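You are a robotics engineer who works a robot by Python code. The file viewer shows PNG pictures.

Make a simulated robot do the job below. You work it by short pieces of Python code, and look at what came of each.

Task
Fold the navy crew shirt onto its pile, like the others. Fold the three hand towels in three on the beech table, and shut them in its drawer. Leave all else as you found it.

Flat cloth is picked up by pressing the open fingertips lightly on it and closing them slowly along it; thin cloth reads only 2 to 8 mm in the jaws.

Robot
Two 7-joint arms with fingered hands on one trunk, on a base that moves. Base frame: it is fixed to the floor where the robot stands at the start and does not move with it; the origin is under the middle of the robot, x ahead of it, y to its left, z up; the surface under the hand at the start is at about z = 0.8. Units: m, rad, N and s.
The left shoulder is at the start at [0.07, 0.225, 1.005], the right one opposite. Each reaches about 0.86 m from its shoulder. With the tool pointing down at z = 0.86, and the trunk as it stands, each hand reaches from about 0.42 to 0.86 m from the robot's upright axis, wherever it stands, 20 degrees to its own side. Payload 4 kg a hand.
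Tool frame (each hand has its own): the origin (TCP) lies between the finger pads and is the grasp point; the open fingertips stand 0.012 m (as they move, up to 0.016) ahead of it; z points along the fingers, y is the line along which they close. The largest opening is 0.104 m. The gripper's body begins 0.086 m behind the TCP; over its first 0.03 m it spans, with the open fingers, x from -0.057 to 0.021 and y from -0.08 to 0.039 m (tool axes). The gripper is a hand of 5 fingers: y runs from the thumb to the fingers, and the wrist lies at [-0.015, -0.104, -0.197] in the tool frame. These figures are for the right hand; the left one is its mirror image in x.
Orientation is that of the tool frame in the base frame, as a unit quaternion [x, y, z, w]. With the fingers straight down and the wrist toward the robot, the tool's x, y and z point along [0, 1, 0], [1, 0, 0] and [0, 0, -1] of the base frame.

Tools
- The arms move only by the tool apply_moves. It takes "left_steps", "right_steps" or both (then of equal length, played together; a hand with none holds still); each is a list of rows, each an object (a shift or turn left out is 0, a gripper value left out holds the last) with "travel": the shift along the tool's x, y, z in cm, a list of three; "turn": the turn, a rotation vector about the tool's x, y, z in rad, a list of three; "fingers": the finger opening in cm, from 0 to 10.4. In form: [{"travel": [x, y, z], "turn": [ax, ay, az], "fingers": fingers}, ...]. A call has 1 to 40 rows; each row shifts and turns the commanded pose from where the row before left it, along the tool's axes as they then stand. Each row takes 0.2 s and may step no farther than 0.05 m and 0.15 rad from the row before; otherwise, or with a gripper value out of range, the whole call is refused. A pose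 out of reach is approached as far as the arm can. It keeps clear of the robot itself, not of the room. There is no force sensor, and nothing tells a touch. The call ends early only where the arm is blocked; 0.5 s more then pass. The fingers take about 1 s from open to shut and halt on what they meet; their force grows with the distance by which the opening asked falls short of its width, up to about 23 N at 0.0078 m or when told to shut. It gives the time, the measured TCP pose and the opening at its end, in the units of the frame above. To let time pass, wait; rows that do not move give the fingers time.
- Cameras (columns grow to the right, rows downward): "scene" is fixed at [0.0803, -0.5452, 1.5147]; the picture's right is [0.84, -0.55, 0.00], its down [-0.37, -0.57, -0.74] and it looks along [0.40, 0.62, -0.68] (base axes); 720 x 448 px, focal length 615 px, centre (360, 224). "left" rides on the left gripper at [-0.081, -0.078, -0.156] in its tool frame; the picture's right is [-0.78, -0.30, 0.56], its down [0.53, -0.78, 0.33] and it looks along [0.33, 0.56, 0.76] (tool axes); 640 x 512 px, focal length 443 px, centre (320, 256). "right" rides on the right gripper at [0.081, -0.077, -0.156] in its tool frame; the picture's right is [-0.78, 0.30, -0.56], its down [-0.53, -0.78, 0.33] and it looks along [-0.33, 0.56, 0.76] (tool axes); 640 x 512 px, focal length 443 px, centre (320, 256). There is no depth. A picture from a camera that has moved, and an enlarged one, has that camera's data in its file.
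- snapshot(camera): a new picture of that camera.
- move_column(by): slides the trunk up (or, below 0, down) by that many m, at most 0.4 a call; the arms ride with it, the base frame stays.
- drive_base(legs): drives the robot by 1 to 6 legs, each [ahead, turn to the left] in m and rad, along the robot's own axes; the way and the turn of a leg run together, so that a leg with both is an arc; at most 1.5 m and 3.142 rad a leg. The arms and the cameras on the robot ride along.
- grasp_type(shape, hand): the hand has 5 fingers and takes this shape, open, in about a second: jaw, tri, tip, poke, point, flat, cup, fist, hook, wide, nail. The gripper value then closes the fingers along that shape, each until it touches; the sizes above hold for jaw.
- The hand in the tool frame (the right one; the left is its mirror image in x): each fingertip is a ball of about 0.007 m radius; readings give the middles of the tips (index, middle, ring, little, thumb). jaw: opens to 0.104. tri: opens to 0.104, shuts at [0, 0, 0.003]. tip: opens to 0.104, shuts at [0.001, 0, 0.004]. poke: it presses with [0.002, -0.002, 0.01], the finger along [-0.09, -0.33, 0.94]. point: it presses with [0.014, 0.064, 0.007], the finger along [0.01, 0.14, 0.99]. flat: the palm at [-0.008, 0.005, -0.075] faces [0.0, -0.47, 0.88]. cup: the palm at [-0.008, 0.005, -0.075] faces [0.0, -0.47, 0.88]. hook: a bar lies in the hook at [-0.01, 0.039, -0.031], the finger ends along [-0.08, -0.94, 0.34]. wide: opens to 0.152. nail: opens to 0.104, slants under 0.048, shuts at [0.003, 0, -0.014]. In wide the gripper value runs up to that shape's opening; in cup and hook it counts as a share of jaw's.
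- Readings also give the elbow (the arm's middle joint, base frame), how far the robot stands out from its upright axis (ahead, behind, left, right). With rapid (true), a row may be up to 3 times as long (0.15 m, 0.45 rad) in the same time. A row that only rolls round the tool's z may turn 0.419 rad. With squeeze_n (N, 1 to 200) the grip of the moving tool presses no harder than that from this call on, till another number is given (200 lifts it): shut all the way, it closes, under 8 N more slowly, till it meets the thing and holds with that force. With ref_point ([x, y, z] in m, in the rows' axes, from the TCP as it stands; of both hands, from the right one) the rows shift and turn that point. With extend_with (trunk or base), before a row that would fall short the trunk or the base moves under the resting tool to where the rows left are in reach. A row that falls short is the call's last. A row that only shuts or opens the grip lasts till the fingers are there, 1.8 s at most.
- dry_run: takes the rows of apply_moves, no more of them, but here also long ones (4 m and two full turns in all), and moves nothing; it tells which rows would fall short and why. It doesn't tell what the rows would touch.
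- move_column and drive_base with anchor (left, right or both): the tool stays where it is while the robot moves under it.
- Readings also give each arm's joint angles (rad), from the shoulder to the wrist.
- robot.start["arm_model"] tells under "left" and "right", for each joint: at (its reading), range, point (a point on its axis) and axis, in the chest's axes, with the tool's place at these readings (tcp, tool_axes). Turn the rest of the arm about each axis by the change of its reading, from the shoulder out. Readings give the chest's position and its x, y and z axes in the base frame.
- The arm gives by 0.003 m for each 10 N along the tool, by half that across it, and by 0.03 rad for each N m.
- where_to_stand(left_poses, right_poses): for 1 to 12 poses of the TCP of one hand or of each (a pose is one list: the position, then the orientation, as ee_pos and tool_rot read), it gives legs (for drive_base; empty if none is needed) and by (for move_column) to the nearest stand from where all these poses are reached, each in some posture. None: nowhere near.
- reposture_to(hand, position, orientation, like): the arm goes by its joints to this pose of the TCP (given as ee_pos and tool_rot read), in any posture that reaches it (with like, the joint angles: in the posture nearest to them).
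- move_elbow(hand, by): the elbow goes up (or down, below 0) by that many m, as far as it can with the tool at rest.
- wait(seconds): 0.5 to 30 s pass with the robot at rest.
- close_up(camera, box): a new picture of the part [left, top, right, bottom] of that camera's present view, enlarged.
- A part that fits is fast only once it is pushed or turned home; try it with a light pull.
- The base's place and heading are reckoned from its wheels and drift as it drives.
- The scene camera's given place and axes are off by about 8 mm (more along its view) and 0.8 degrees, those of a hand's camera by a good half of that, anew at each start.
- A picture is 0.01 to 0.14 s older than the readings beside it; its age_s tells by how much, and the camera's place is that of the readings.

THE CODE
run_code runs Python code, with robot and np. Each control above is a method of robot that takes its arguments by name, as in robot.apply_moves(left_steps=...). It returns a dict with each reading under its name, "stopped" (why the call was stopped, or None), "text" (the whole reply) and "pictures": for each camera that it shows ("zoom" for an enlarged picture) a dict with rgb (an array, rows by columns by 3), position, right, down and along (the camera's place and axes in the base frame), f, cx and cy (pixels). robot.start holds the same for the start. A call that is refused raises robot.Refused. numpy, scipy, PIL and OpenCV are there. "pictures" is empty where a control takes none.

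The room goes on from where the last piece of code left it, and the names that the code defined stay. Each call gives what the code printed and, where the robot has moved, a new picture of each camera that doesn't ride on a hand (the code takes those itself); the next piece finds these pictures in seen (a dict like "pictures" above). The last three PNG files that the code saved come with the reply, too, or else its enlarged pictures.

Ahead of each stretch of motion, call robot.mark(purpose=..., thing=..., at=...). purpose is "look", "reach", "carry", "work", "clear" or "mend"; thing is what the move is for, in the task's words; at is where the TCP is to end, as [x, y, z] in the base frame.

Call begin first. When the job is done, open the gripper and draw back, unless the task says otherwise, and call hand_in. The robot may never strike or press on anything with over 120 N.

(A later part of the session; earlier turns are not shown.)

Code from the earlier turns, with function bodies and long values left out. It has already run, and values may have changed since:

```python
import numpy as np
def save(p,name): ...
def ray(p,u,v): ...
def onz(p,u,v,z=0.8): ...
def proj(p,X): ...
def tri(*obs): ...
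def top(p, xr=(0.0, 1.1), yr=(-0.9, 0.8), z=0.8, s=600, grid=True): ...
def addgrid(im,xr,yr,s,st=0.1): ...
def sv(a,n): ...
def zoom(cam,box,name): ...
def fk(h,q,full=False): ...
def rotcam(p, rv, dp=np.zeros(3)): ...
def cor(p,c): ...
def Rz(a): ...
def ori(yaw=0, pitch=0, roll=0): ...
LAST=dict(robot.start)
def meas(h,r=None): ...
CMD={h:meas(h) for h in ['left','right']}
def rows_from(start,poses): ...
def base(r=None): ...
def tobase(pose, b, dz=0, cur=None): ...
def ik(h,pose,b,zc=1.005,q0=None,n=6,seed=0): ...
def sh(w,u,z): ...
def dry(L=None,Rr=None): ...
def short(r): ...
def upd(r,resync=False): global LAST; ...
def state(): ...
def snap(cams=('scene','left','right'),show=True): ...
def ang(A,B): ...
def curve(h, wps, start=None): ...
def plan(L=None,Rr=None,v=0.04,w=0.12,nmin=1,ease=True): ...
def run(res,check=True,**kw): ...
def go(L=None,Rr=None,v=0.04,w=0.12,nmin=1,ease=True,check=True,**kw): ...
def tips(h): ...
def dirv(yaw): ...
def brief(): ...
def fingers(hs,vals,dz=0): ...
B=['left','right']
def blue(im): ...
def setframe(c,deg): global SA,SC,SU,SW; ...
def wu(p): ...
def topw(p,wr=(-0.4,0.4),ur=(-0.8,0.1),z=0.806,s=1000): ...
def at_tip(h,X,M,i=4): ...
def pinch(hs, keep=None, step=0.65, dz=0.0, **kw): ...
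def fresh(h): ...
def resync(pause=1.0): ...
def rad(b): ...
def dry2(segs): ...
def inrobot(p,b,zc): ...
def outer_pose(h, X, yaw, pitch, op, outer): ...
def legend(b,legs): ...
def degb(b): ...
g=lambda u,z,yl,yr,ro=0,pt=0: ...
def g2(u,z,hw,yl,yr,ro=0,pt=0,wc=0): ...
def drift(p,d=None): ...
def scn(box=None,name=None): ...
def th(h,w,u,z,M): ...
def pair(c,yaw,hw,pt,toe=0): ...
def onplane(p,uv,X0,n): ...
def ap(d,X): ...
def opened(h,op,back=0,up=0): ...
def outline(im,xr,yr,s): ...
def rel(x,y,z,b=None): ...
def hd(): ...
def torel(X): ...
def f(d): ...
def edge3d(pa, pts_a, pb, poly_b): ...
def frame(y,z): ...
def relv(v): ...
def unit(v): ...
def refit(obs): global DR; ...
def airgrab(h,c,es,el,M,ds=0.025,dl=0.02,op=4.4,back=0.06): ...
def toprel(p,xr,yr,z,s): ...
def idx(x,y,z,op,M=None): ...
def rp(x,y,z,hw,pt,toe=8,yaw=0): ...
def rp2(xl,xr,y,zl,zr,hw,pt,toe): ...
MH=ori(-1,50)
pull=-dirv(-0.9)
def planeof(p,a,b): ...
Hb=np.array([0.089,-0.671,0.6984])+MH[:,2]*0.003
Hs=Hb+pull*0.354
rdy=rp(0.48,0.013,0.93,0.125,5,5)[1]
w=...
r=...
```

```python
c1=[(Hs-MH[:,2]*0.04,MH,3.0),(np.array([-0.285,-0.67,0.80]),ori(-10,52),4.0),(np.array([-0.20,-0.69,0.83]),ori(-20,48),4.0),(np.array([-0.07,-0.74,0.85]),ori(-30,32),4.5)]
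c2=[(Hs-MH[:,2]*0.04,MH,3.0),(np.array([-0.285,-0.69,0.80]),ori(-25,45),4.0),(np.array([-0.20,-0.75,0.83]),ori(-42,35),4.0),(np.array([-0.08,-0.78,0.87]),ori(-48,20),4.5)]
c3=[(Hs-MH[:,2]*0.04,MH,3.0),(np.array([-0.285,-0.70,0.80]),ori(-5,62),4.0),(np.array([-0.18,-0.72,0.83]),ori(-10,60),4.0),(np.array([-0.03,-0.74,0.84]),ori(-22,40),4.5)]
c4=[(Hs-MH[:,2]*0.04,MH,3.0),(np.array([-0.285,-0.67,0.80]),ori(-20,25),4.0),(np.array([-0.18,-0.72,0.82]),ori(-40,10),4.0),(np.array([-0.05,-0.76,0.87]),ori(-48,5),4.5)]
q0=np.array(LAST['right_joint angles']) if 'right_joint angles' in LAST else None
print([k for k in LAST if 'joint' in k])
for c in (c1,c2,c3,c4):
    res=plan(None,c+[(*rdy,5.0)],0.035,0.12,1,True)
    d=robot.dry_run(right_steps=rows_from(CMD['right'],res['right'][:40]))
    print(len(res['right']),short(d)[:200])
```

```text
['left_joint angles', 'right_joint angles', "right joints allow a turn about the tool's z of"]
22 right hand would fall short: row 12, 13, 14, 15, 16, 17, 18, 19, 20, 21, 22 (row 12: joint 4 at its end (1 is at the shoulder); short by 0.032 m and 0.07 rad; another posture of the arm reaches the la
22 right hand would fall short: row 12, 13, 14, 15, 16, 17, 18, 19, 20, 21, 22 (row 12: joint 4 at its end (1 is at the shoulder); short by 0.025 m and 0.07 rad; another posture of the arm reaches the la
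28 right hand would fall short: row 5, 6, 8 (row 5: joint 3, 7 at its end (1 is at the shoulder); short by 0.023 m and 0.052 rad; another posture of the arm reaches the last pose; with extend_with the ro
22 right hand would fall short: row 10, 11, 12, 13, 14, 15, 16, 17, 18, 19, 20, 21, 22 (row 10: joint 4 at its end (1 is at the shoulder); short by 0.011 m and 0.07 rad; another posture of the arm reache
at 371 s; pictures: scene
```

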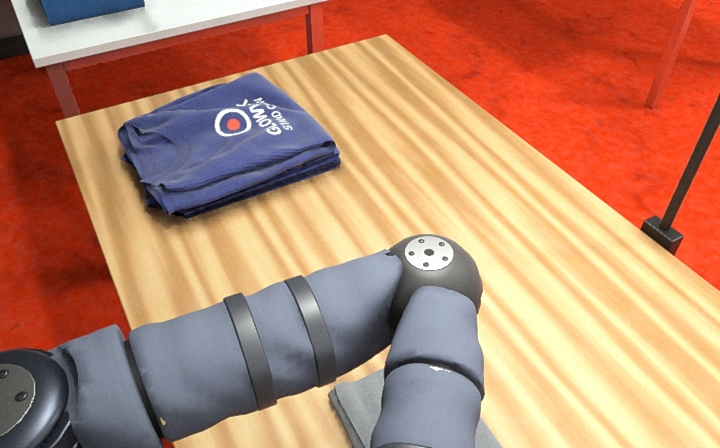

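```python
c1=[(Hs-MH[:,2]*0.04,MH,3.0),(np.array([-0.285,-0.78,0.795]),ori(-22,48),4.0),(np.array([-0.20,-0.83,0.82]),ori(-30,48),4.0),(np.array([-0.05,-0.82,0.85]),ori(-35,34),4.5)]
c2=[(Hs-MH[:,2]*0.04,MH,3.0),(np.array([-0.285,-0.78,0.795]),ori(-30,42),4.0),(np.array([-0.20,-0.86,0.825]),ori(-48,35),4.0),(np.array([-0.08,-0.85,0.87]),ori(-50,22),4.5)]
c3=[(Hs-MH[:,2]*0.04,MH,3.0),(np.array([-0.285,-0.74,0.795]),ori(-12,52),4.0),(np.array([-0.18,-0.76,0.815]),ori(-14,52),4.0),(np.array([-0.02,-0.76,0.84]),ori(-24,36),4.5)]
for c in (c1,c2,c3):
    res=plan(None,c+[(*rdy,5.0)],0.035,0.12,1,True)
    d=robot.dry_run(right_steps=rows_from(CMD['right'],res['right'][:40]))
    print(len(res['right']),short(d)[:200])
```

```text
26 every row is in reach
26 every row is in reach
29 right hand would fall short: row 5, 6 (row 5: joint 3, 7 at its end (1 is at the shoulder); short by 0.021 m and 0.035 rad; another posture of the arm reaches the last pose; with extend_with the robot
at 371 s; pictures: scene
```

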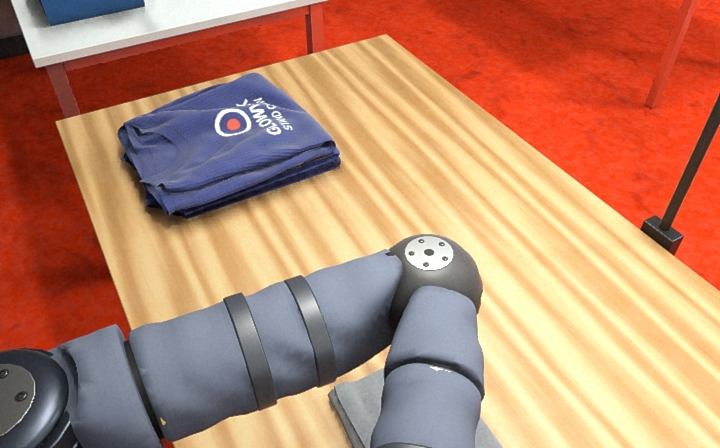

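```python
c2=[(Hs-MH[:,2]*0.04,MH,3.0),(np.array([-0.288,-0.785,0.803]),ori(-30,42),4.0),(np.array([-0.20,-0.87,0.835]),ori(-48,35),4.0),(np.array([-0.08,-0.855,0.875]),ori(-50,22),4.5)]
robot.mark(purpose='clear',thing='drawer handle',at=list(rdy[0]))
r=go(None,c2+[(*rdy,5.0)],v=0.035)
state()
P=snap(['left','right'],True)
```

```text
left pos [ 0.2192 -0.6134  0.9302] err [-0.1  0.1 -0.5] rerr [0.002 0.001 0.004] w 0.0376 q [ 1.59  0.9  -1.54  2.3   0.9  -1.42  1.36] elb [0.373, -0.267, 1.11]
right pos [ 0.0102 -0.761   0.9303] err [-0.7  0.6  0.3] rerr [-0.003  0.001 -0.003] w 0.0488 q [ 1.36  0.76 -1.29  2.29  0.81 -1.62  1.32] elb [-0.348, -0.823, 1.057]
base [-0.1805, -0.3072, -0.943] chest [-0.1793, -0.3085, 1.1048] t 376.6
at 377 s; pictures: scene, left.png, right.png
```

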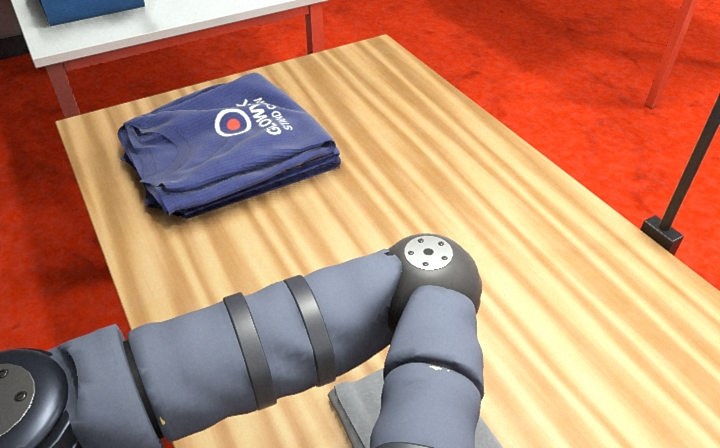

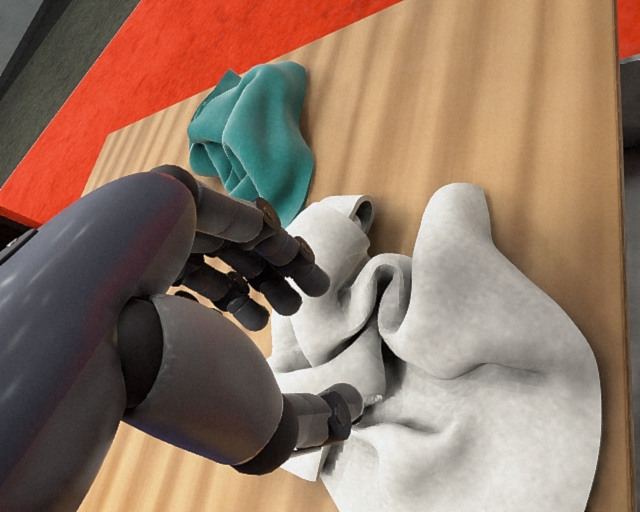

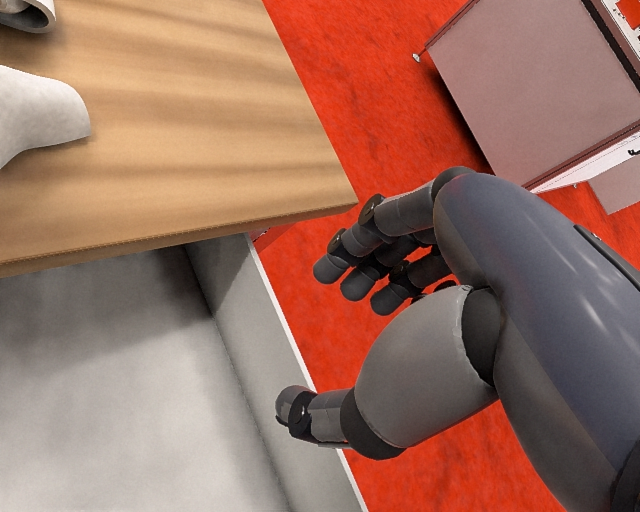

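```python
P3=P
zoom('left',[560,30,640,190],'zl.png')
Xw,nw=planeof(P['right'],(245,237),(358,510));Xf,nf=planeof(P['right'],(187,252),(293,510))
print(onplane(P['left'],(632,61),Xw,nw),onplane(P['left'],(632,147),Xf,nf))
for z in (0.75,0.76,0.77): print(z,onz(P['right'],245,237,z),onz(P['right'],358,510,z))
for z in (0.65,0.655,0.66): print(z,onz(P['right'],187,252,z),onz(P['right'],293,510,z))
```

```text
[ 0.10639305 -0.855579    0.78355539] [ 0.11310003 -0.86430314  0.66734097]
0.75 [ 0.12168103 -0.88048208  0.75      ] [-0.13363911 -0.8703243   0.75      ]
0.76 [ 0.1183676  -0.87311003  0.76      ] [-0.12916126 -0.86326222  0.76      ]
0.77 [ 0.11505418 -0.86573798  0.77      ] [-0.12468341 -0.85620015  0.77      ]
0.65 [ 0.15285182 -0.87440717  0.65      ] [-0.13399979 -0.86973262  0.65      ]
0.655 [ 0.15121806 -0.87165399  0.655     ] [-0.13228013 -0.86703408  0.655     ]
0.66 [ 0.1495843  -0.86890081  0.66      ] [-0.13056046 -0.86433555  0.66      ]
at 377 s; pictures: zl.png
```

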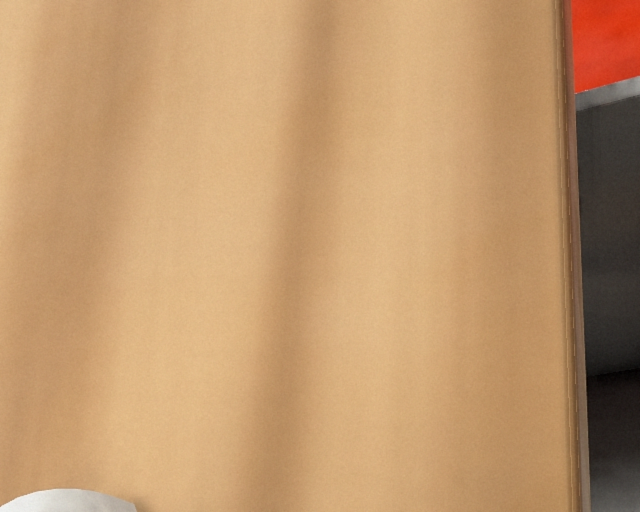

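```python
b=base()
for hdg in (-40,-54,-65,-80):
    bb=np.array([b[0],b[1],np.radians(hdg)])
    out=[]
    for (x,z,pt) in ((0.05,0.98,0),(0.05,0.80,0),(-0.075,0.675,5),(-0.10,0.85,0)):
        L,Rr=pair([x,-0.678,z],-1.5,0.11,pt,5)
        for h,ps in (('left',L),('right',Rr)):
            q,e,m=ik(h,ps,bb,1.105,q0=LAST[h+'_joint angles'],n=1)
            out.append(f"{h[0]} e{e:.3f} m{m:.2f} q{np.round(q,1)}")
    print(hdg);print('\n'.join(out))
segs=[pair([x,-0.678,z],-1.5,0.11,pt,5) for (x,z,pt) in ((0.05,0.98,0),(0.05,0.80,0),(-0.075,0.675,5),(-0.10,0.85,0))]
print(short(dry([s[0] for s in segs],[s[1] for s in segs])))
```

```text
-40
l e0.000 m0.29 q[ 2.3 -0.1 -1.8  2.   1.8 -1.5  2.5]
r e0.000 m0.45 q[ 1.3  1.2 -1.   2.1  1.5 -1.3  0.1]
l e0.000 m0.22 q[ 1.7 -0.2 -2.   2.   1.3 -1.7  2.8]
r e0.000 m0.49 q[ 1.1  1.2 -1.3  2.   1.2 -0.8  0.1]
l e0.006 m0.00 q[ 1.  -0.4 -2.1  1.6  0.8 -2.   2.8]
r e0.000 m0.52 q[ 0.7  1.4 -1.5  2.   1.1 -0.2 -0.1]
l e0.019 m0.00 q[ 1.5 -0.4 -1.7  1.9  1.3 -2.   2.9]
r e0.000 m0.21 q[ 1.1  1.7 -1.4  2.3  1.6 -0.7 -0.2]
-54
l e0.000 m0.33 q[ 2.5  0.  -2.   2.2  2.  -1.4  2.7]
r e0.000 m0.66 q[ 1.5  0.8 -1.2  1.9  1.5 -1.2  0.1]
l e0.000 m0.00 q[ 1.8 -0.  -2.1  2.1  1.3 -1.7  3. ]
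r e0.000 m0.69 q[ 1.2  0.8 -1.4  1.8  1.3 -0.9  0. ]
l e0.002 m0.00 q[ 1.1 -0.3 -2.1  1.7  1.  -2.   3. ]
r e0.000 m0.61 q[ 1.2  1.1 -2.   1.9  1.3 -0.3 -0.2]
l e0.010 m0.00 q[ 1.6 -0.4 -1.8  1.9  1.5 -2.   3. ]
r e0.000 m0.36 q[ 1.2  1.3 -1.4  2.2  1.5 -0.9 -0.2]
-65
l e0.000 m0.20 q[ 2.6  0.1 -2.1  2.3  2.  -1.4  2.7]
r e0.000 m0.79 q[ 1.5  0.5 -1.3  1.7  1.6 -1.2 -0. ]
l e0.004 m0.00 q[ 1.5  0.3 -1.9  2.3  1.2 -2.   3. ]
r e0.000 m0.88 q[ 1.2  0.5 -1.4  1.6  1.3 -0.9 -0.1]
l e0.013 m0.00 q[ 1.1 -0.1 -2.   1.8  1.  -2.   3. ]
r e0.000 m0.80 q[ 1.1  0.8 -1.7  1.7  1.5 -0.5 -0.4]
l e0.011 m0.00 q[ 2.3 -0.4 -2.   2.   2.  -1.3  3. ]
r e0.000 m0.51 q[ 1.3  1.  -1.4  2.   1.5 -0.9 -0.2]
-80
l e0.000 m0.01 q[ 2.6  0.4 -2.2  2.5  2.1 -1.5  2.9]
r e0.000 m0.52 q[ 1.6  0.1 -1.4  1.4  1.7 -1.1 -0.2]
l e0.016 m0.00 q[ 1.4  0.7 -1.8  2.5  1.2 -2.   3. ]
r e0.000 m0.53 q[ 1.3  0.1 -1.5  1.3  1.5 -0.9 -0.3]
l e0.026 m0.00 q[ 1.   0.2 -1.9  1.9  0.9 -2.   3. ]
r e0.000 m0.86 q[ 1.1  0.5 -1.7  1.5  1.6 -0.6 -0.7]
l e0.010 m0.00 q[ 2.5 -0.4 -2.2  2.2  2.3 -1.   3. ]
r e0.000 m0.75 q[ 1.3  0.6 -1.4  1.8  1.6 -1.  -0.4]
left hand would fall short: row 3, 4 (row 3: joint 6, 7 at its end (1 is at the shoulder); short by 0.055 m and 0.035 rad; the last pose is in reach with the trunk moved by -0.2 m; with extend_with the robot looks for a place from which the rows are in reach)
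at 377 s; pictures: scene
```

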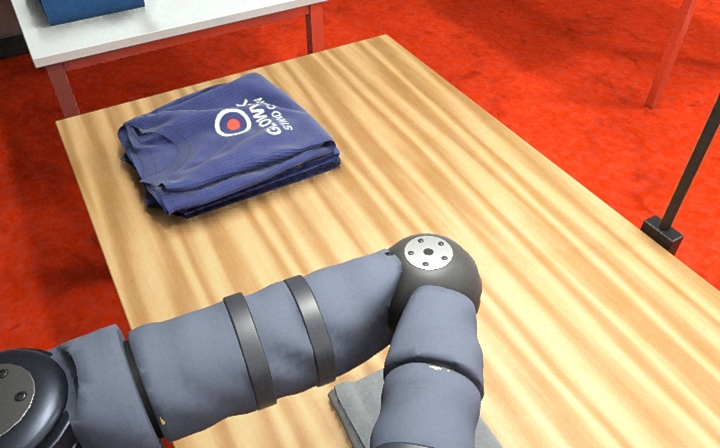

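```python
qL=[1.5,0.6,-1.5,1.8,1.0,-1.3,1.2]
for (bx,by,hdg,zc) in ((-0.38,-0.31,-40,1.105),(-0.45,-0.31,-30,1.105),(-0.45,-0.31,-42,1.105),(-0.52,-0.31,-35,1.105),(-0.45,-0.31,-42,1.0),(-0.38,-0.31,-45,1.0)):
    bb=np.array([bx,by,np.radians(hdg)])
    out=[]
    for (x,z,pt) in ((0.05,0.98,0),(0.05,0.80,0),(-0.075,0.675,5),(-0.10,0.85,0)):
        L,Rr=pair([x,-0.678,z],-1.5,0.11,pt,5)
        for h,ps in (('left',L),('right',Rr)):
            q,e,m=ik(h,ps,bb,zc,q0=qL,n=1)
            out.append(f"{h[0]} e{e:.3f} m{m:.2f} q{np.round(q,1)}")
    print(bx,by,hdg,zc);print('\n'.join(' | '.join(out[i:i+2]) for i in range(0,8,2)))
```

```text
-0.38 -0.31 -40 1.105
l e0.000 m0.50 q[ 2.2  0.3 -2.   2.   1.5 -1.5  2.1] | r e0.000 m0.87 q[ 1.6  0.6 -1.4  1.4  1.5 -1.1  0.1]
l e0.000 m0.50 q[ 1.7  0.3 -2.1  1.9  1.  -1.5  2.3] | r e0.000 m0.98 q[ 1.4  0.6 -1.6  1.4  1.3 -0.8  0.1]
l e0.000 m0.25 q[ 1.3 -0.  -2.1  1.8  0.7 -1.8  2.6] | r e0.000 m0.86 q[ 1.1  0.9 -1.6  1.7  1.  -0.4  0.2]
l e0.000 m0.32 q[ 1.9 -0.1 -2.   2.1  1.4 -1.6  2.7] | r e0.000 m0.56 q[ 1.4  1.1 -1.5  2.   1.3 -0.9  0.2]
-0.45 -0.31 -30 1.105
l e0.000 m0.50 q[ 2.   0.3 -1.9  1.7  1.3 -1.5  1.8] | r e0.000 m0.86 q[ 1.6  0.7 -1.4  1.3  1.5 -1.1  0.1]
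l e0.000 m0.50 q[ 1.5  0.3 -1.8  1.6  0.9 -1.5  1.9] | r e0.000 m1.05 q[ 1.3  0.6 -1.4  1.3  1.3 -0.9  0.1]
l e0.000 m0.39 q[ 1.3 -0.  -2.1  1.6  0.7 -1.6  2.3] | r e0.000 m0.91 q[ 0.7  0.9 -1.1  1.6  1.  -0.6  0.1]
l e0.000 m0.38 q[ 1.8 -0.  -2.   1.9  1.2 -1.6  2.4] | r e0.000 m0.61 q[ 1.4  1.1 -1.5  1.9  1.3 -0.9  0.3]
-0.45 -0.31 -42 1.105
l e0.000 m0.50 q[ 2.1  0.5 -2.   1.9  1.4 -1.5  1.9] | r e0.000 m0.69 q[ 1.6  0.3 -1.4  1.1  1.5 -1.1 -0. ]
l e0.000 m0.50 q[ 1.6  0.5 -1.9  1.8  0.9 -1.5  2.1] | r e0.000 m0.68 q[ 1.3  0.3 -1.5  1.   1.4 -0.8 -0.1]
l e0.000 m0.37 q[ 1.3  0.2 -2.1  1.8  0.7 -1.6  2.5] | r e0.000 m0.86 q[ 1.2  0.6 -1.7  1.4  1.2 -0.4  0.1]
l e0.000 m0.44 q[ 1.9  0.2 -2.1  2.1  1.3 -1.5  2.5] | r e0.000 m0.80 q[ 1.5  0.8 -1.6  1.7  1.4 -0.8  0.2]
-0.52 -0.31 -35 1.105
l e0.000 m0.50 q[ 1.9  0.4 -1.8  1.6  1.2 -1.5  1.7] | r e0.000 m0.64 q[ 1.6  0.2 -1.3  0.8  1.5 -1.1 -0.1]
l e0.000 m0.50 q[ 1.4  0.4 -1.6  1.6  0.7 -1.5  1.7] | r e0.000 m0.62 q[ 1.4  0.2 -1.5  0.7  1.5 -0.8 -0.2]
l e0.000 m0.50 q[ 1.3  0.2 -2.   1.6  0.6 -1.5  2.3] | r e0.000 m1.02 q[ 1.1  0.6 -1.5  1.3  1.2 -0.5  0.1]
l e0.000 m0.50 q[ 1.8  0.2 -2.   1.9  1.1 -1.5  2.3] | r e0.000 m0.92 q[ 1.4  0.8 -1.5  1.6  1.3 -0.9  0.2]
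-0.45 -0.31 -42 1.0
l e0.000 m0.50 q[ 2.4  0.5 -2.1  1.8  1.6 -1.5  1.7] | r e0.000 m0.60 q[ 1.7  0.2 -1.2  0.9  1.5 -1.3 -0.1]
l e0.000 m0.50 q[ 1.9  0.5 -2.   1.9  1.2 -1.5  2. ] | r e0.000 m0.71 q[ 1.5  0.3 -1.5  1.1  1.5 -1.  -0. ]
l e0.000 m0.38 q[ 1.7  0.2 -2.1  2.   1.  -1.6  2.6] | r e0.000 m0.91 q[ 1.3  0.7 -1.6  1.6  1.2 -0.6  0.2]
l e0.000 m0.43 q[ 2.2  0.2 -2.   2.1  1.6 -1.5  2.4] | r e0.000 m0.79 q[ 1.6  0.8 -1.5  1.7  1.5 -1.1  0.2]
-0.38 -0.31 -45 1.0
l e0.000 m0.48 q[ 2.5  0.4 -2.1  1.9  1.7 -1.5  1.9] | r e0.000 m0.65 q[ 1.7  0.4 -1.2  1.2  1.5 -1.4  0. ]
l e0.000 m0.45 q[ 2.   0.4 -2.1  2.1  1.3 -1.5  2.3] | r e0.000 m0.86 q[ 1.5  0.5 -1.5  1.4  1.5 -1.   0.1]
l e0.000 m0.23 q[ 1.7  0.  -2.1  2.1  1.1 -1.7  2.8] | r e0.000 m0.74 q[ 1.3  0.9 -1.6  1.8  1.2 -0.6  0.2]
l e0.000 m0.38 q[ 2.3  0.1 -2.   2.1  1.7 -1.5  2.6] | r e0.000 m0.63 q[ 1.6  0.9 -1.5  1.9  1.6 -1.   0.1]
at 377 s; pictures: none, as the robot has not moved
```

```python
DRAW0=dict(base=base().copy(),edge=np.array([0.119,-0.678]),yaw=-1.2)
robot.mark(purpose='reach',thing='folded grey hand towel',at=[0.30,-0.43,0.93])
r=upd(robot.drive_base(legs=[[0,0.905]]));print(r['stopped'])
resync(0.3);state()
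P=snap(['left','right'],True)
```

```text
None
left pos [ 0.3102 -0.2013  0.9312] err [0. 0. 0.] rerr [-0.  0. -0.] w 0.0376 q [ 1.59  0.9  -1.54  2.3   0.9  -1.42  1.36] elb [0.145, 0.14, 1.11]
right pos [ 0.2885 -0.4566  0.9307] err [0. 0. 0.] rerr [0. 0. 0.] w 0.0488 q [ 1.36  0.76 -1.29  2.29  0.82 -1.62  1.32] elb [0.104, -0.77, 1.057]
base [-0.1796, -0.3068, -0.075] chest [-0.1793, -0.3085, 1.1048] t 379.4
at 379 s; pictures: scene, left.png, right.png
```

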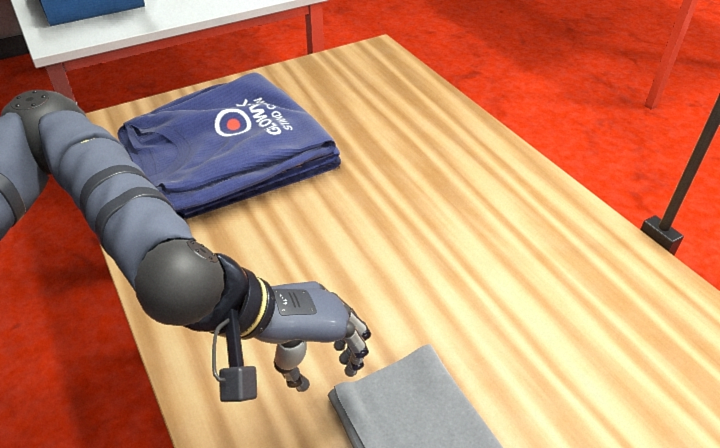

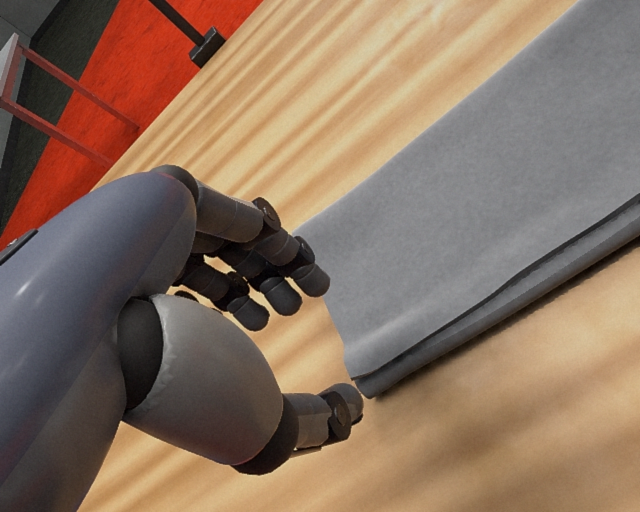

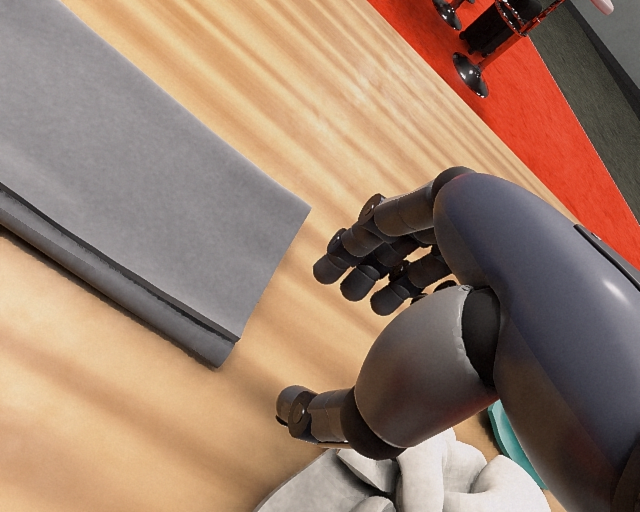

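```python
for h,pts in (('left',[(351,377,0.82),(369,398,0.805),(638,196,0.82),(638,234,0.805),(580,1,0.815),(300,229,0.815)]),('right',[(311,208,0.815),(239,339,0.82),(217,368,0.805),(2,185,0.82),(2,225,0.805),(58,1,0.815)])):
    for u,v,z in pts: print(h,(u,v),np.round(torel(onz(P[h],u,v,z)),4))
zl=zoom('left',[320,300,480,428],'zl.png');zr=zoom('right',[130,270,290,398],'zr.png');S=scn([310,335,470,435],'zs.png')
```

```text
left (351, 377) [0.513 0.186 0.82 ]
left (369, 398) [0.5   0.186 0.805]
left (638, 196) [ 0.507 -0.014  0.82 ]
left (638, 234) [ 0.496 -0.003  0.805]
left (580, 1) [ 0.659 -0.093  0.815]
left (300, 229) [0.663 0.179 0.815]
right (311, 208) [ 0.66  -0.12   0.815]
right (239, 339) [ 0.515 -0.115  0.82 ]
right (217, 368) [ 0.497 -0.116  0.805]
right (2, 185) [0.511 0.045 0.82 ]
right (2, 225) [0.499 0.033 0.805]
right (58, 1) [0.658 0.121 0.815]
at 379 s; pictures: zl.png, zr.png, zs.png
```

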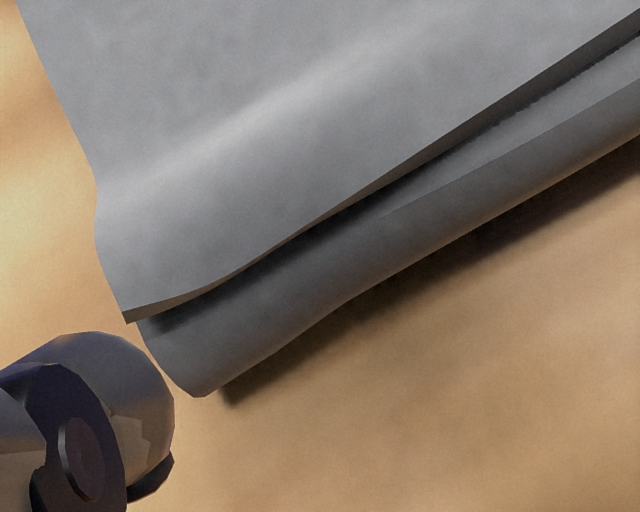

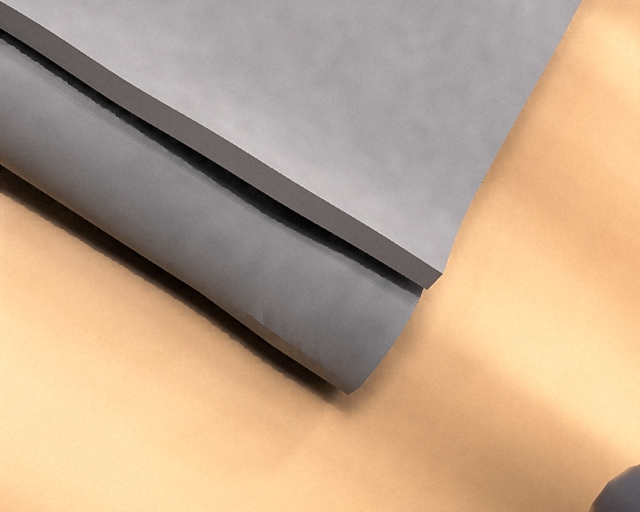

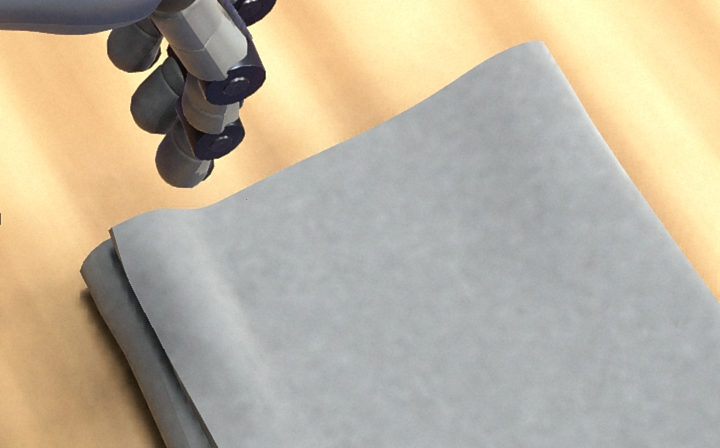

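```python
def tip_pose(h,F,yaw,op,dz):
    # F: middle of the finger tips; thumb lies dz lower (dz<0: higher)
    s=op/100+0.014
    pt=np.degrees(np.arcsin(dz/np.hypot(s,0.0014))+np.arctan(0.0014/s))
    return outer_pose(h,F,yaw,pt,op,'fingers')
yc=0.034;GP={}
W={}
for h,s,xe in (('left',1,0.499),('right',-1,0.496)):
    F=rel(xe+0.052,yc+s*0.114,0.8135);yaw=hd()-s*3
    GP[h]=(F,yaw)
    p,M=tip_pose(h,F,yaw,5.0,0.0072)
    W[h]=[(p+[0,0,0.03],M,5.0),(p,M,5.0)]
    print(torel(p),torel(p+M@[0,-0.032,0.0028]))
robot.mark(purpose='reach',thing='folded grey hand towel',at=list(W['left'][-1][0]))
r=go(W['left'],W['right'],v=0.03)
brief()
P=snap(['left','right'],True)
```

```text
[0.519 0.147 0.813] [0.487 0.149 0.806]
[ 0.516 -0.079  0.813] [ 0.484 -0.081  0.806]
l cmdz 0.8134 err [ 0.1 -0.2  3.9] rerr [-6. -1. -1.] w 0.0486 tipz [0.811  0.8101 0.8133 0.8036] tooltipz [3.7 4.5 1.3 2.4]
r cmdz 0.8134 err [-0.1 -0.3  3.5] rerr [-1. -4. -0.] w 0.0490 tipz [0.8102 0.8101 0.8128 0.8026] tooltipz [4.1 4.4 1.6 2.8]
at 381 s; pictures: scene, left.png, right.png
```

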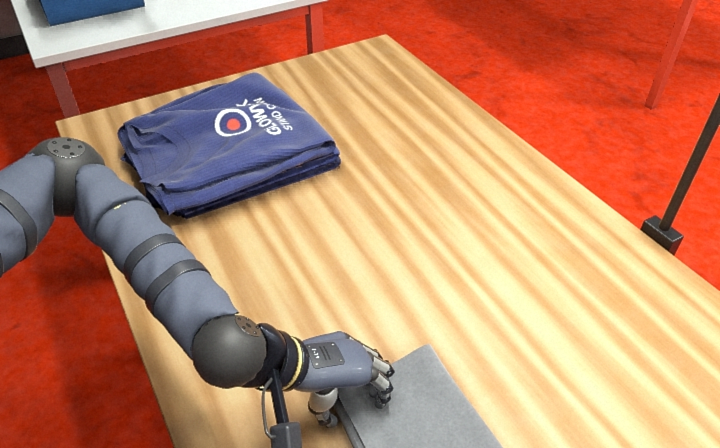

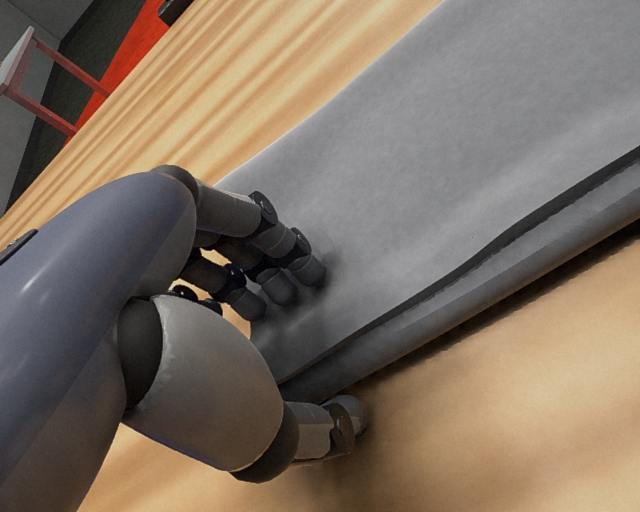

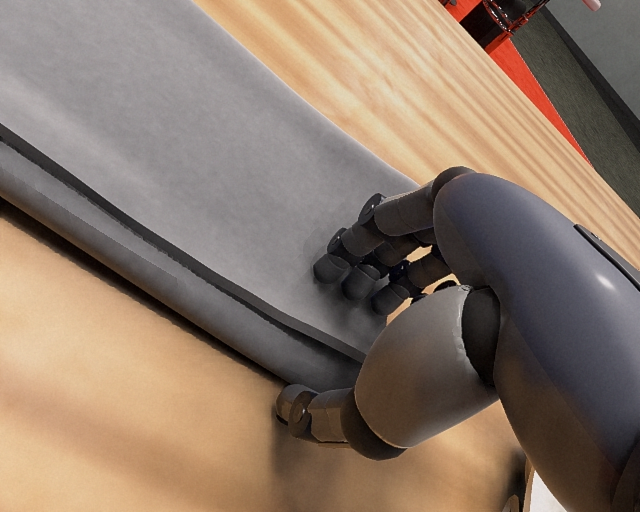

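```python
def rollpinch(hs,dz=0.009,op0=5.0,back=0.1,step=0.6):
    res={}
    for h in hs:
        F,yaw=GP[h];o=[]
        for op in list(np.arange(op0-step,0.7,-step)):
            p,M=tip_pose(h,F-dirv(yaw)*back*(op0-op)/100,yaw,op,dz);o.append((p,M,float(op)))
        o.append((p,M,0.0));o.append((p,M,None))
        res[h]=o
    return run(res,check=False)
robot.mark(purpose='work',thing='pinch the folded grey hand towel',at=list(CMD['left'][0]))
r=rollpinch(B)
brief()
P=snap(['left','right'],True)
```

```text
l cmdz 0.8121 err [-1.3 -0.9  2.2] rerr [-2. -4. -3.] w 0.0166 tipz [0.8116 0.8119 0.8122 0.8075] tooltipz [ 4.   3.7  1.1 -1.4]
r cmdz 0.8121 err [-0.7  1.1  2.9] rerr [ -1. -10.   3.] w 0.0145 tipz [0.812  0.8124 0.8123 0.8095] tooltipz [ 4.6  4.6  0.8 -2. ]
at 384 s; pictures: scene, left.png, right.png
```

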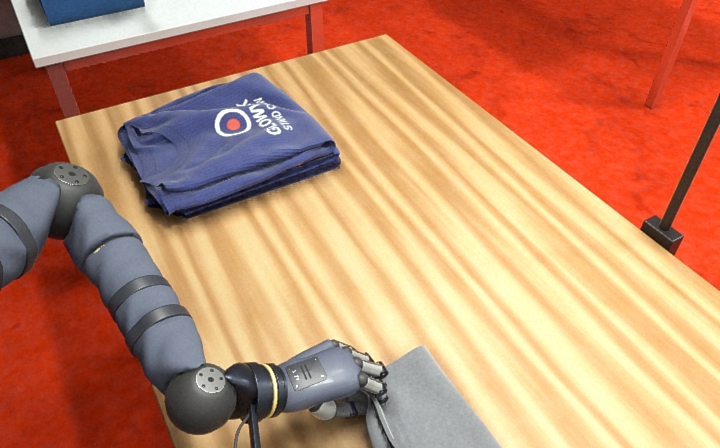

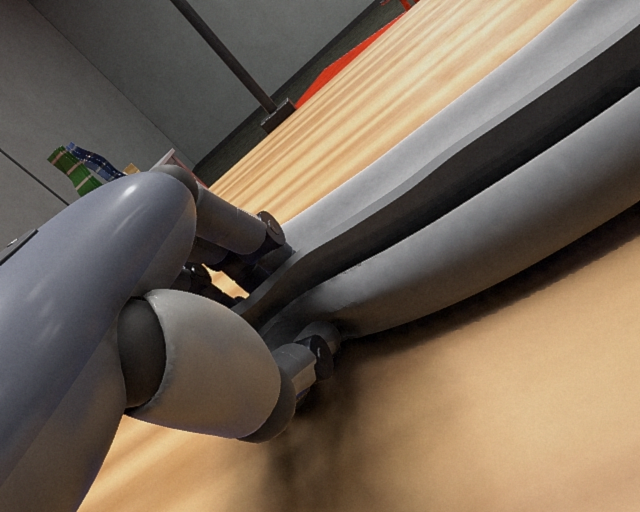

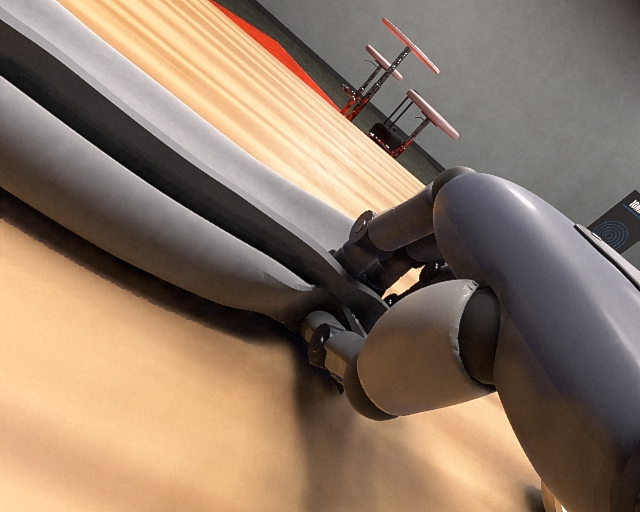

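```python
zoom('left',[210,210,430,420],'zl.png');zoom('right',[230,210,450,420],'zr.png');S=scn([310,335,470,445],'zs.png')
```

```text
at 384 s; pictures: zl.png, zr.png, zs.png
```

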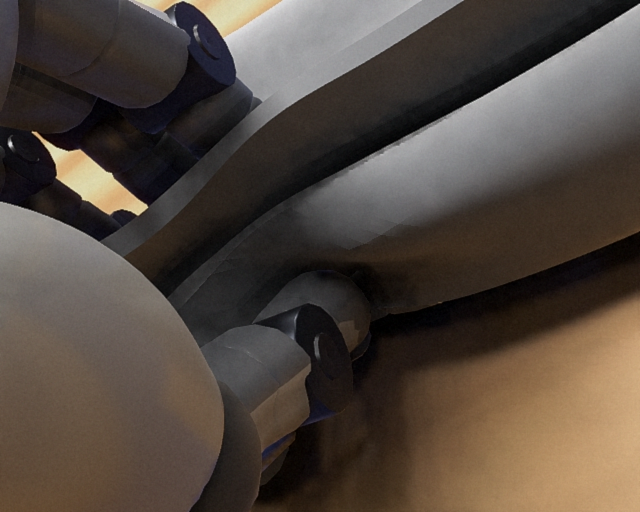

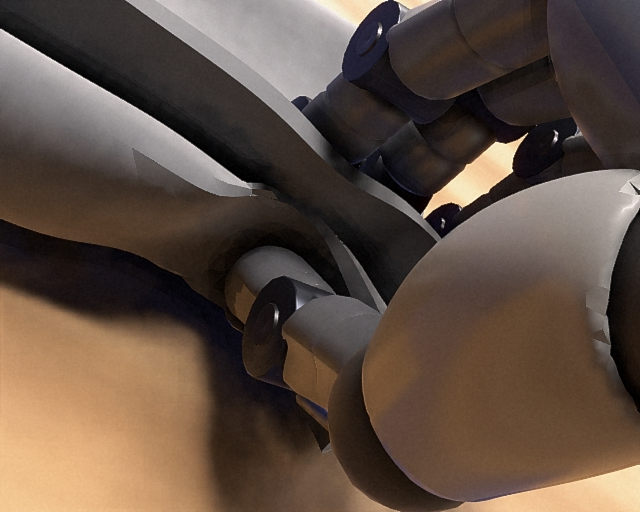

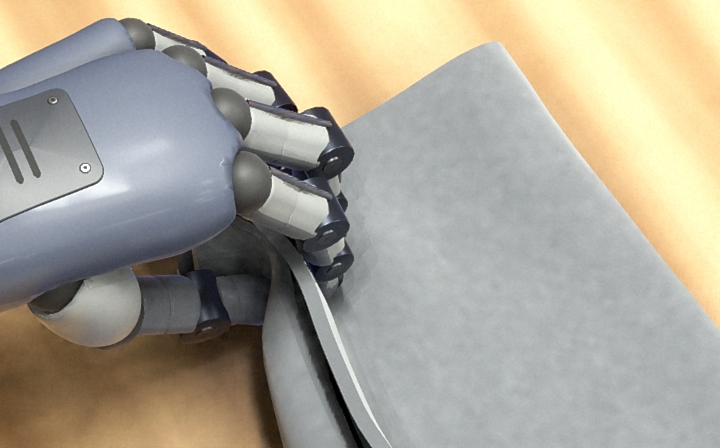

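```python
print([torel(CMD[h][0]) for h in B])
wp=[rp(0.537,yc,0.835,0.114,22,3),rp(0.555,yc,0.875,0.114,15,3),rp(0.585,yc,0.925,0.114,8,3)]
robot.mark(purpose='carry',thing='folded grey hand towel',at=list(rel(0.585,yc,0.925)))
r=go([w[0] for w in wp],[w[1] for w in wp],v=0.02)
brief()
P=snap(['left','right'],True)
```

```text
[array([0.535, 0.146, 0.812]), array([ 0.532, -0.078,  0.812])]
l cmdz 0.9250 err [ 0.6 -0.1 -0.7] rerr [-1.  2. -2.] w 0.0124 tipz [0.9155 0.9153 0.9169 0.9168] tooltipz [4.  4.  1.7 0. ]
r cmdz 0.9250 err [ 0.2  0.5 -0.3] rerr [-1.  4. -0.] w 0.0100 tipz [0.9149 0.916  0.9192 0.9189] tooltipz [ 5.   3.8 -0.5 -1.5]
at 387 s; pictures: scene, left.png, right.png
```

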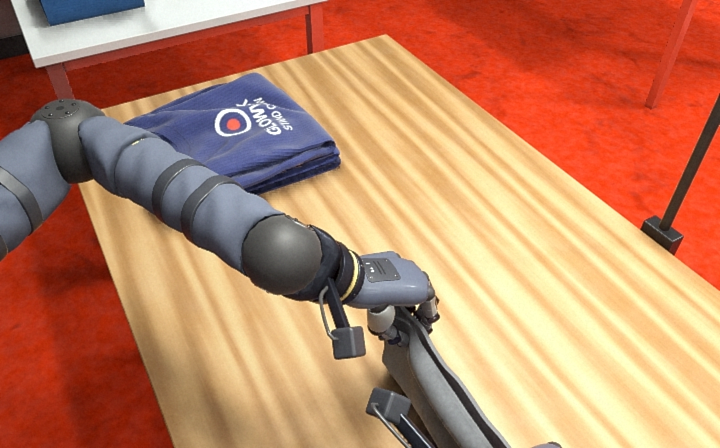

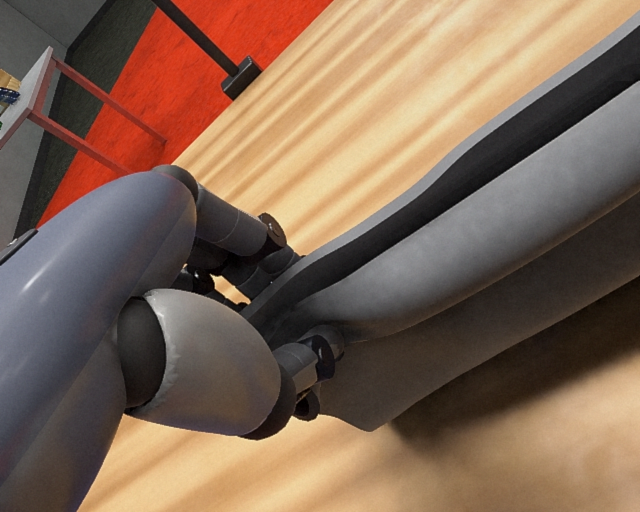

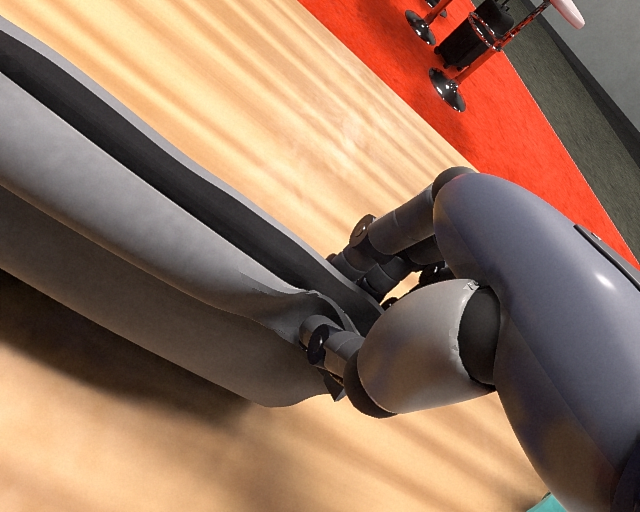

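```python
wp=[rp(0.585,0.02,0.96,0.114,5,3),rp(0.565,0.0,0.99,0.114,3,3)]
robot.mark(purpose='carry',thing='folded grey hand towel to the drawer',at=[0.0,-0.68,0.99])
r=go([w[0] for w in wp],[w[1] for w in wp],v=0.025)
if r:
    r=upd(robot.drive_base(legs=[[-0.25,0],[0,-0.645]]));print(r['stopped'])
    resync(0.5)
state()
P=snap(['left','right'],True)
```

```text
None
left pos [ 0.0798 -0.5576  0.989 ] err [0. 0. 0.] rerr [ 0.  0. -0.] w 0.0115 q [ 1.7   0.7  -1.49  1.92  1.08 -1.42  1.2 ] elb [0.095, -0.174, 1.14]
right pos [-0.0647 -0.7328  0.9894] err [0. 0. 0.] rerr [ 0.  0. -0.] w 0.0097 q [ 1.49  0.65 -1.23  1.92  0.96 -1.58  1.12] elb [-0.424, -0.823, 1.09]
base [-0.4303, -0.2854, -0.681] chest [-0.4297, -0.2877, 1.1046] t 391.7
at 392 s; pictures: scene, left.png, right.png
```

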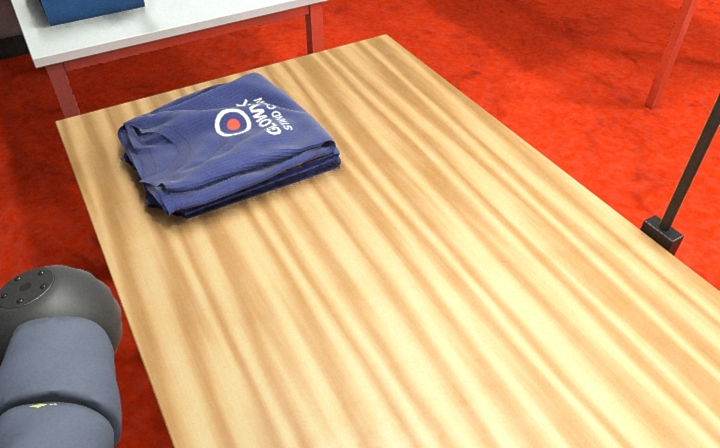

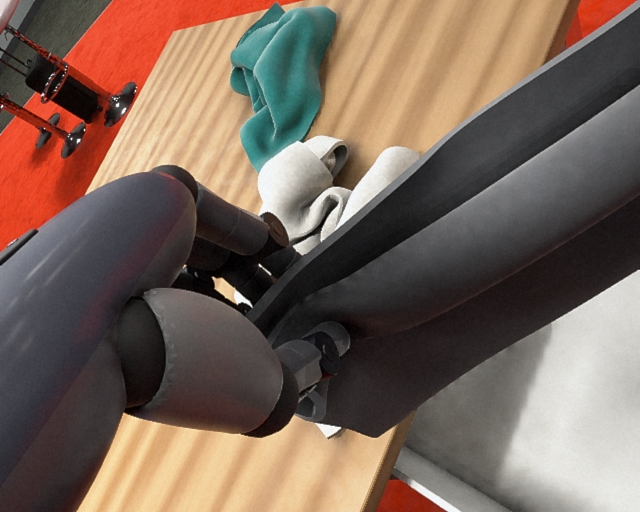

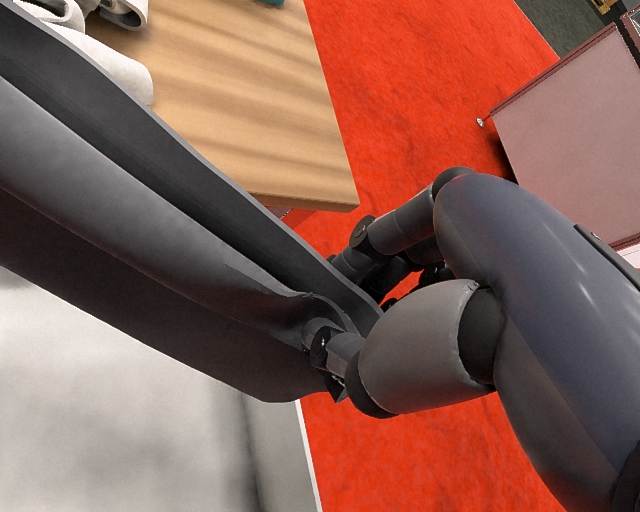

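```python
P4=P
for h,uv,z in [('left',(362,510),0.8),('left',(397,427),0.8),('left',(545,60),0.8),('left',(569,2),0.8),('right',(252,193),0.8),('right',(359,204),0.8),('right',(305,2),0.8)]: print('edge',h,uv,np.round(onz(P[h],*uv,z),4))
for z in (0.755,):
  for h,uv in [('left',(394,468)),('left',(452,510)),('right',(296,403)),('right',(319,510))]: print('wall',h,uv,np.round(onz(P[h],*uv,z),4))
for z in (0.653,):
  for h,uv in [('left',(405,447)),('left',(505,505)),('right',(245,395)),('right',(260,510))]: print('floor',h,uv,np.round(onz(P[h],*uv,z),4))
zoom('left',[340,400,520,512],'zl.png')
```

```text
edge left (362, 510) [ 0.1251 -0.4483  0.8   ]
edge left (397, 427) [ 0.1222 -0.5155  0.8   ]
edge left (545, 60) [ 0.1137 -0.859   0.8   ]
edge left (569, 2) [ 0.1116 -0.9219  0.8   ]
edge right (252, 193) [ 0.1144 -0.8422  0.8   ]
edge right (359, 204) [ 0.1102 -0.9884  0.8   ]
edge right (305, 2) [ 0.4339 -1.0042  0.8   ]
wall left (394, 468) [ 0.1328 -0.478   0.755 ]
wall left (452, 510) [ 0.0768 -0.4741  0.755 ]
wall right (296, 403) [-0.0918 -0.8664  0.755 ]
wall right (319, 510) [-0.1878 -0.8647  0.755 ]
floor left (405, 447) [ 0.1746 -0.4816  0.653 ]
floor left (505, 505) [ 0.0646 -0.4808  0.653 ]
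floor right (245, 395) [-0.0697 -0.8666  0.653 ]
floor right (260, 510) [-0.1896 -0.8574  0.653 ]
at 392 s; pictures: zl.png
```

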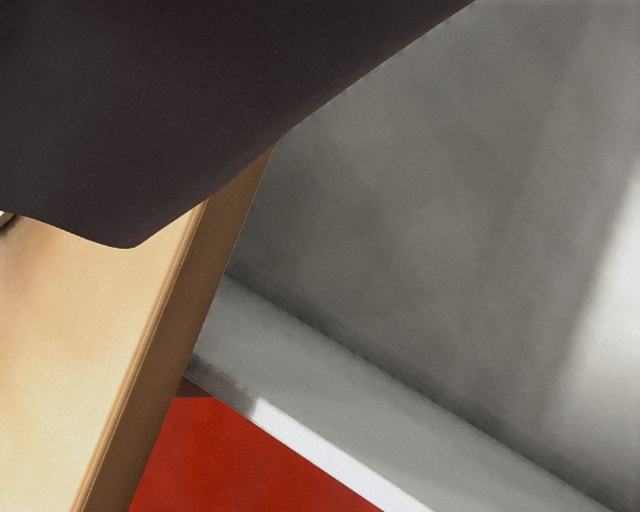

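```python
D0=np.array([0.119,-0.675,0]);DY=-1.6
def dp(u,v,z,pt,hw=0.114,toe=3,dyaw=0): return pair(D0+dirv(DY)*u+dirv(DY+90)*v+[0,0,z],DY+dyaw,hw,pt,toe)
wp=[dp(-0.095,0.02,0.985,3,dyaw=-25),dp(-0.075,0.008,0.965,2,dyaw=-11),dp(-0.06,0,0.92,0),dp(-0.058,0,0.81,0)]
wp2=[dp(-0.10,0,0.762,3),dp(-0.138,0,0.725,6),dp(-0.162,0,0.69,8),dp(-0.172,0,0.668,10),dp(-0.21,0,0.68,5),dp(-0.2,0,0.9,0)]
print(short(dry([w[0] for w in wp+wp2],[w[1] for w in wp+wp2])))
robot.mark(purpose='carry',thing='folded grey hand towel into the drawer',at=list(D0+dirv(DY)*-0.172+[0,0,0.668]))
r=go([w[0] for w in wp],[w[1] for w in wp],v=0.03)
state()
P=snap(['left','right'],True)
```

```text
every row is in reach
left pos [ 0.0637 -0.5589  0.8098] err [-0.5  0.5 -0.2] rerr [ 0.006 -0.    -0.   ] w 0.0112 q [ 1.44  0.44 -1.72  1.77  0.82 -1.66  1.98] elb [0.08, -0.255, 1.063]
right pos [ 0.0577 -0.7887  0.8098] err [-0.1 -1.4 -0.2] rerr [-0.001 -0.001 -0.002] w 0.0084 q [ 1.23  0.39 -1.25  1.1   1.25 -0.94 -0.07] elb [-0.356, -0.778, 1.008]
base [-0.4303, -0.2854, -0.681] chest [-0.4302, -0.2882, 1.1051] t 396.4
at 397 s; pictures: scene, left.png, right.png
```

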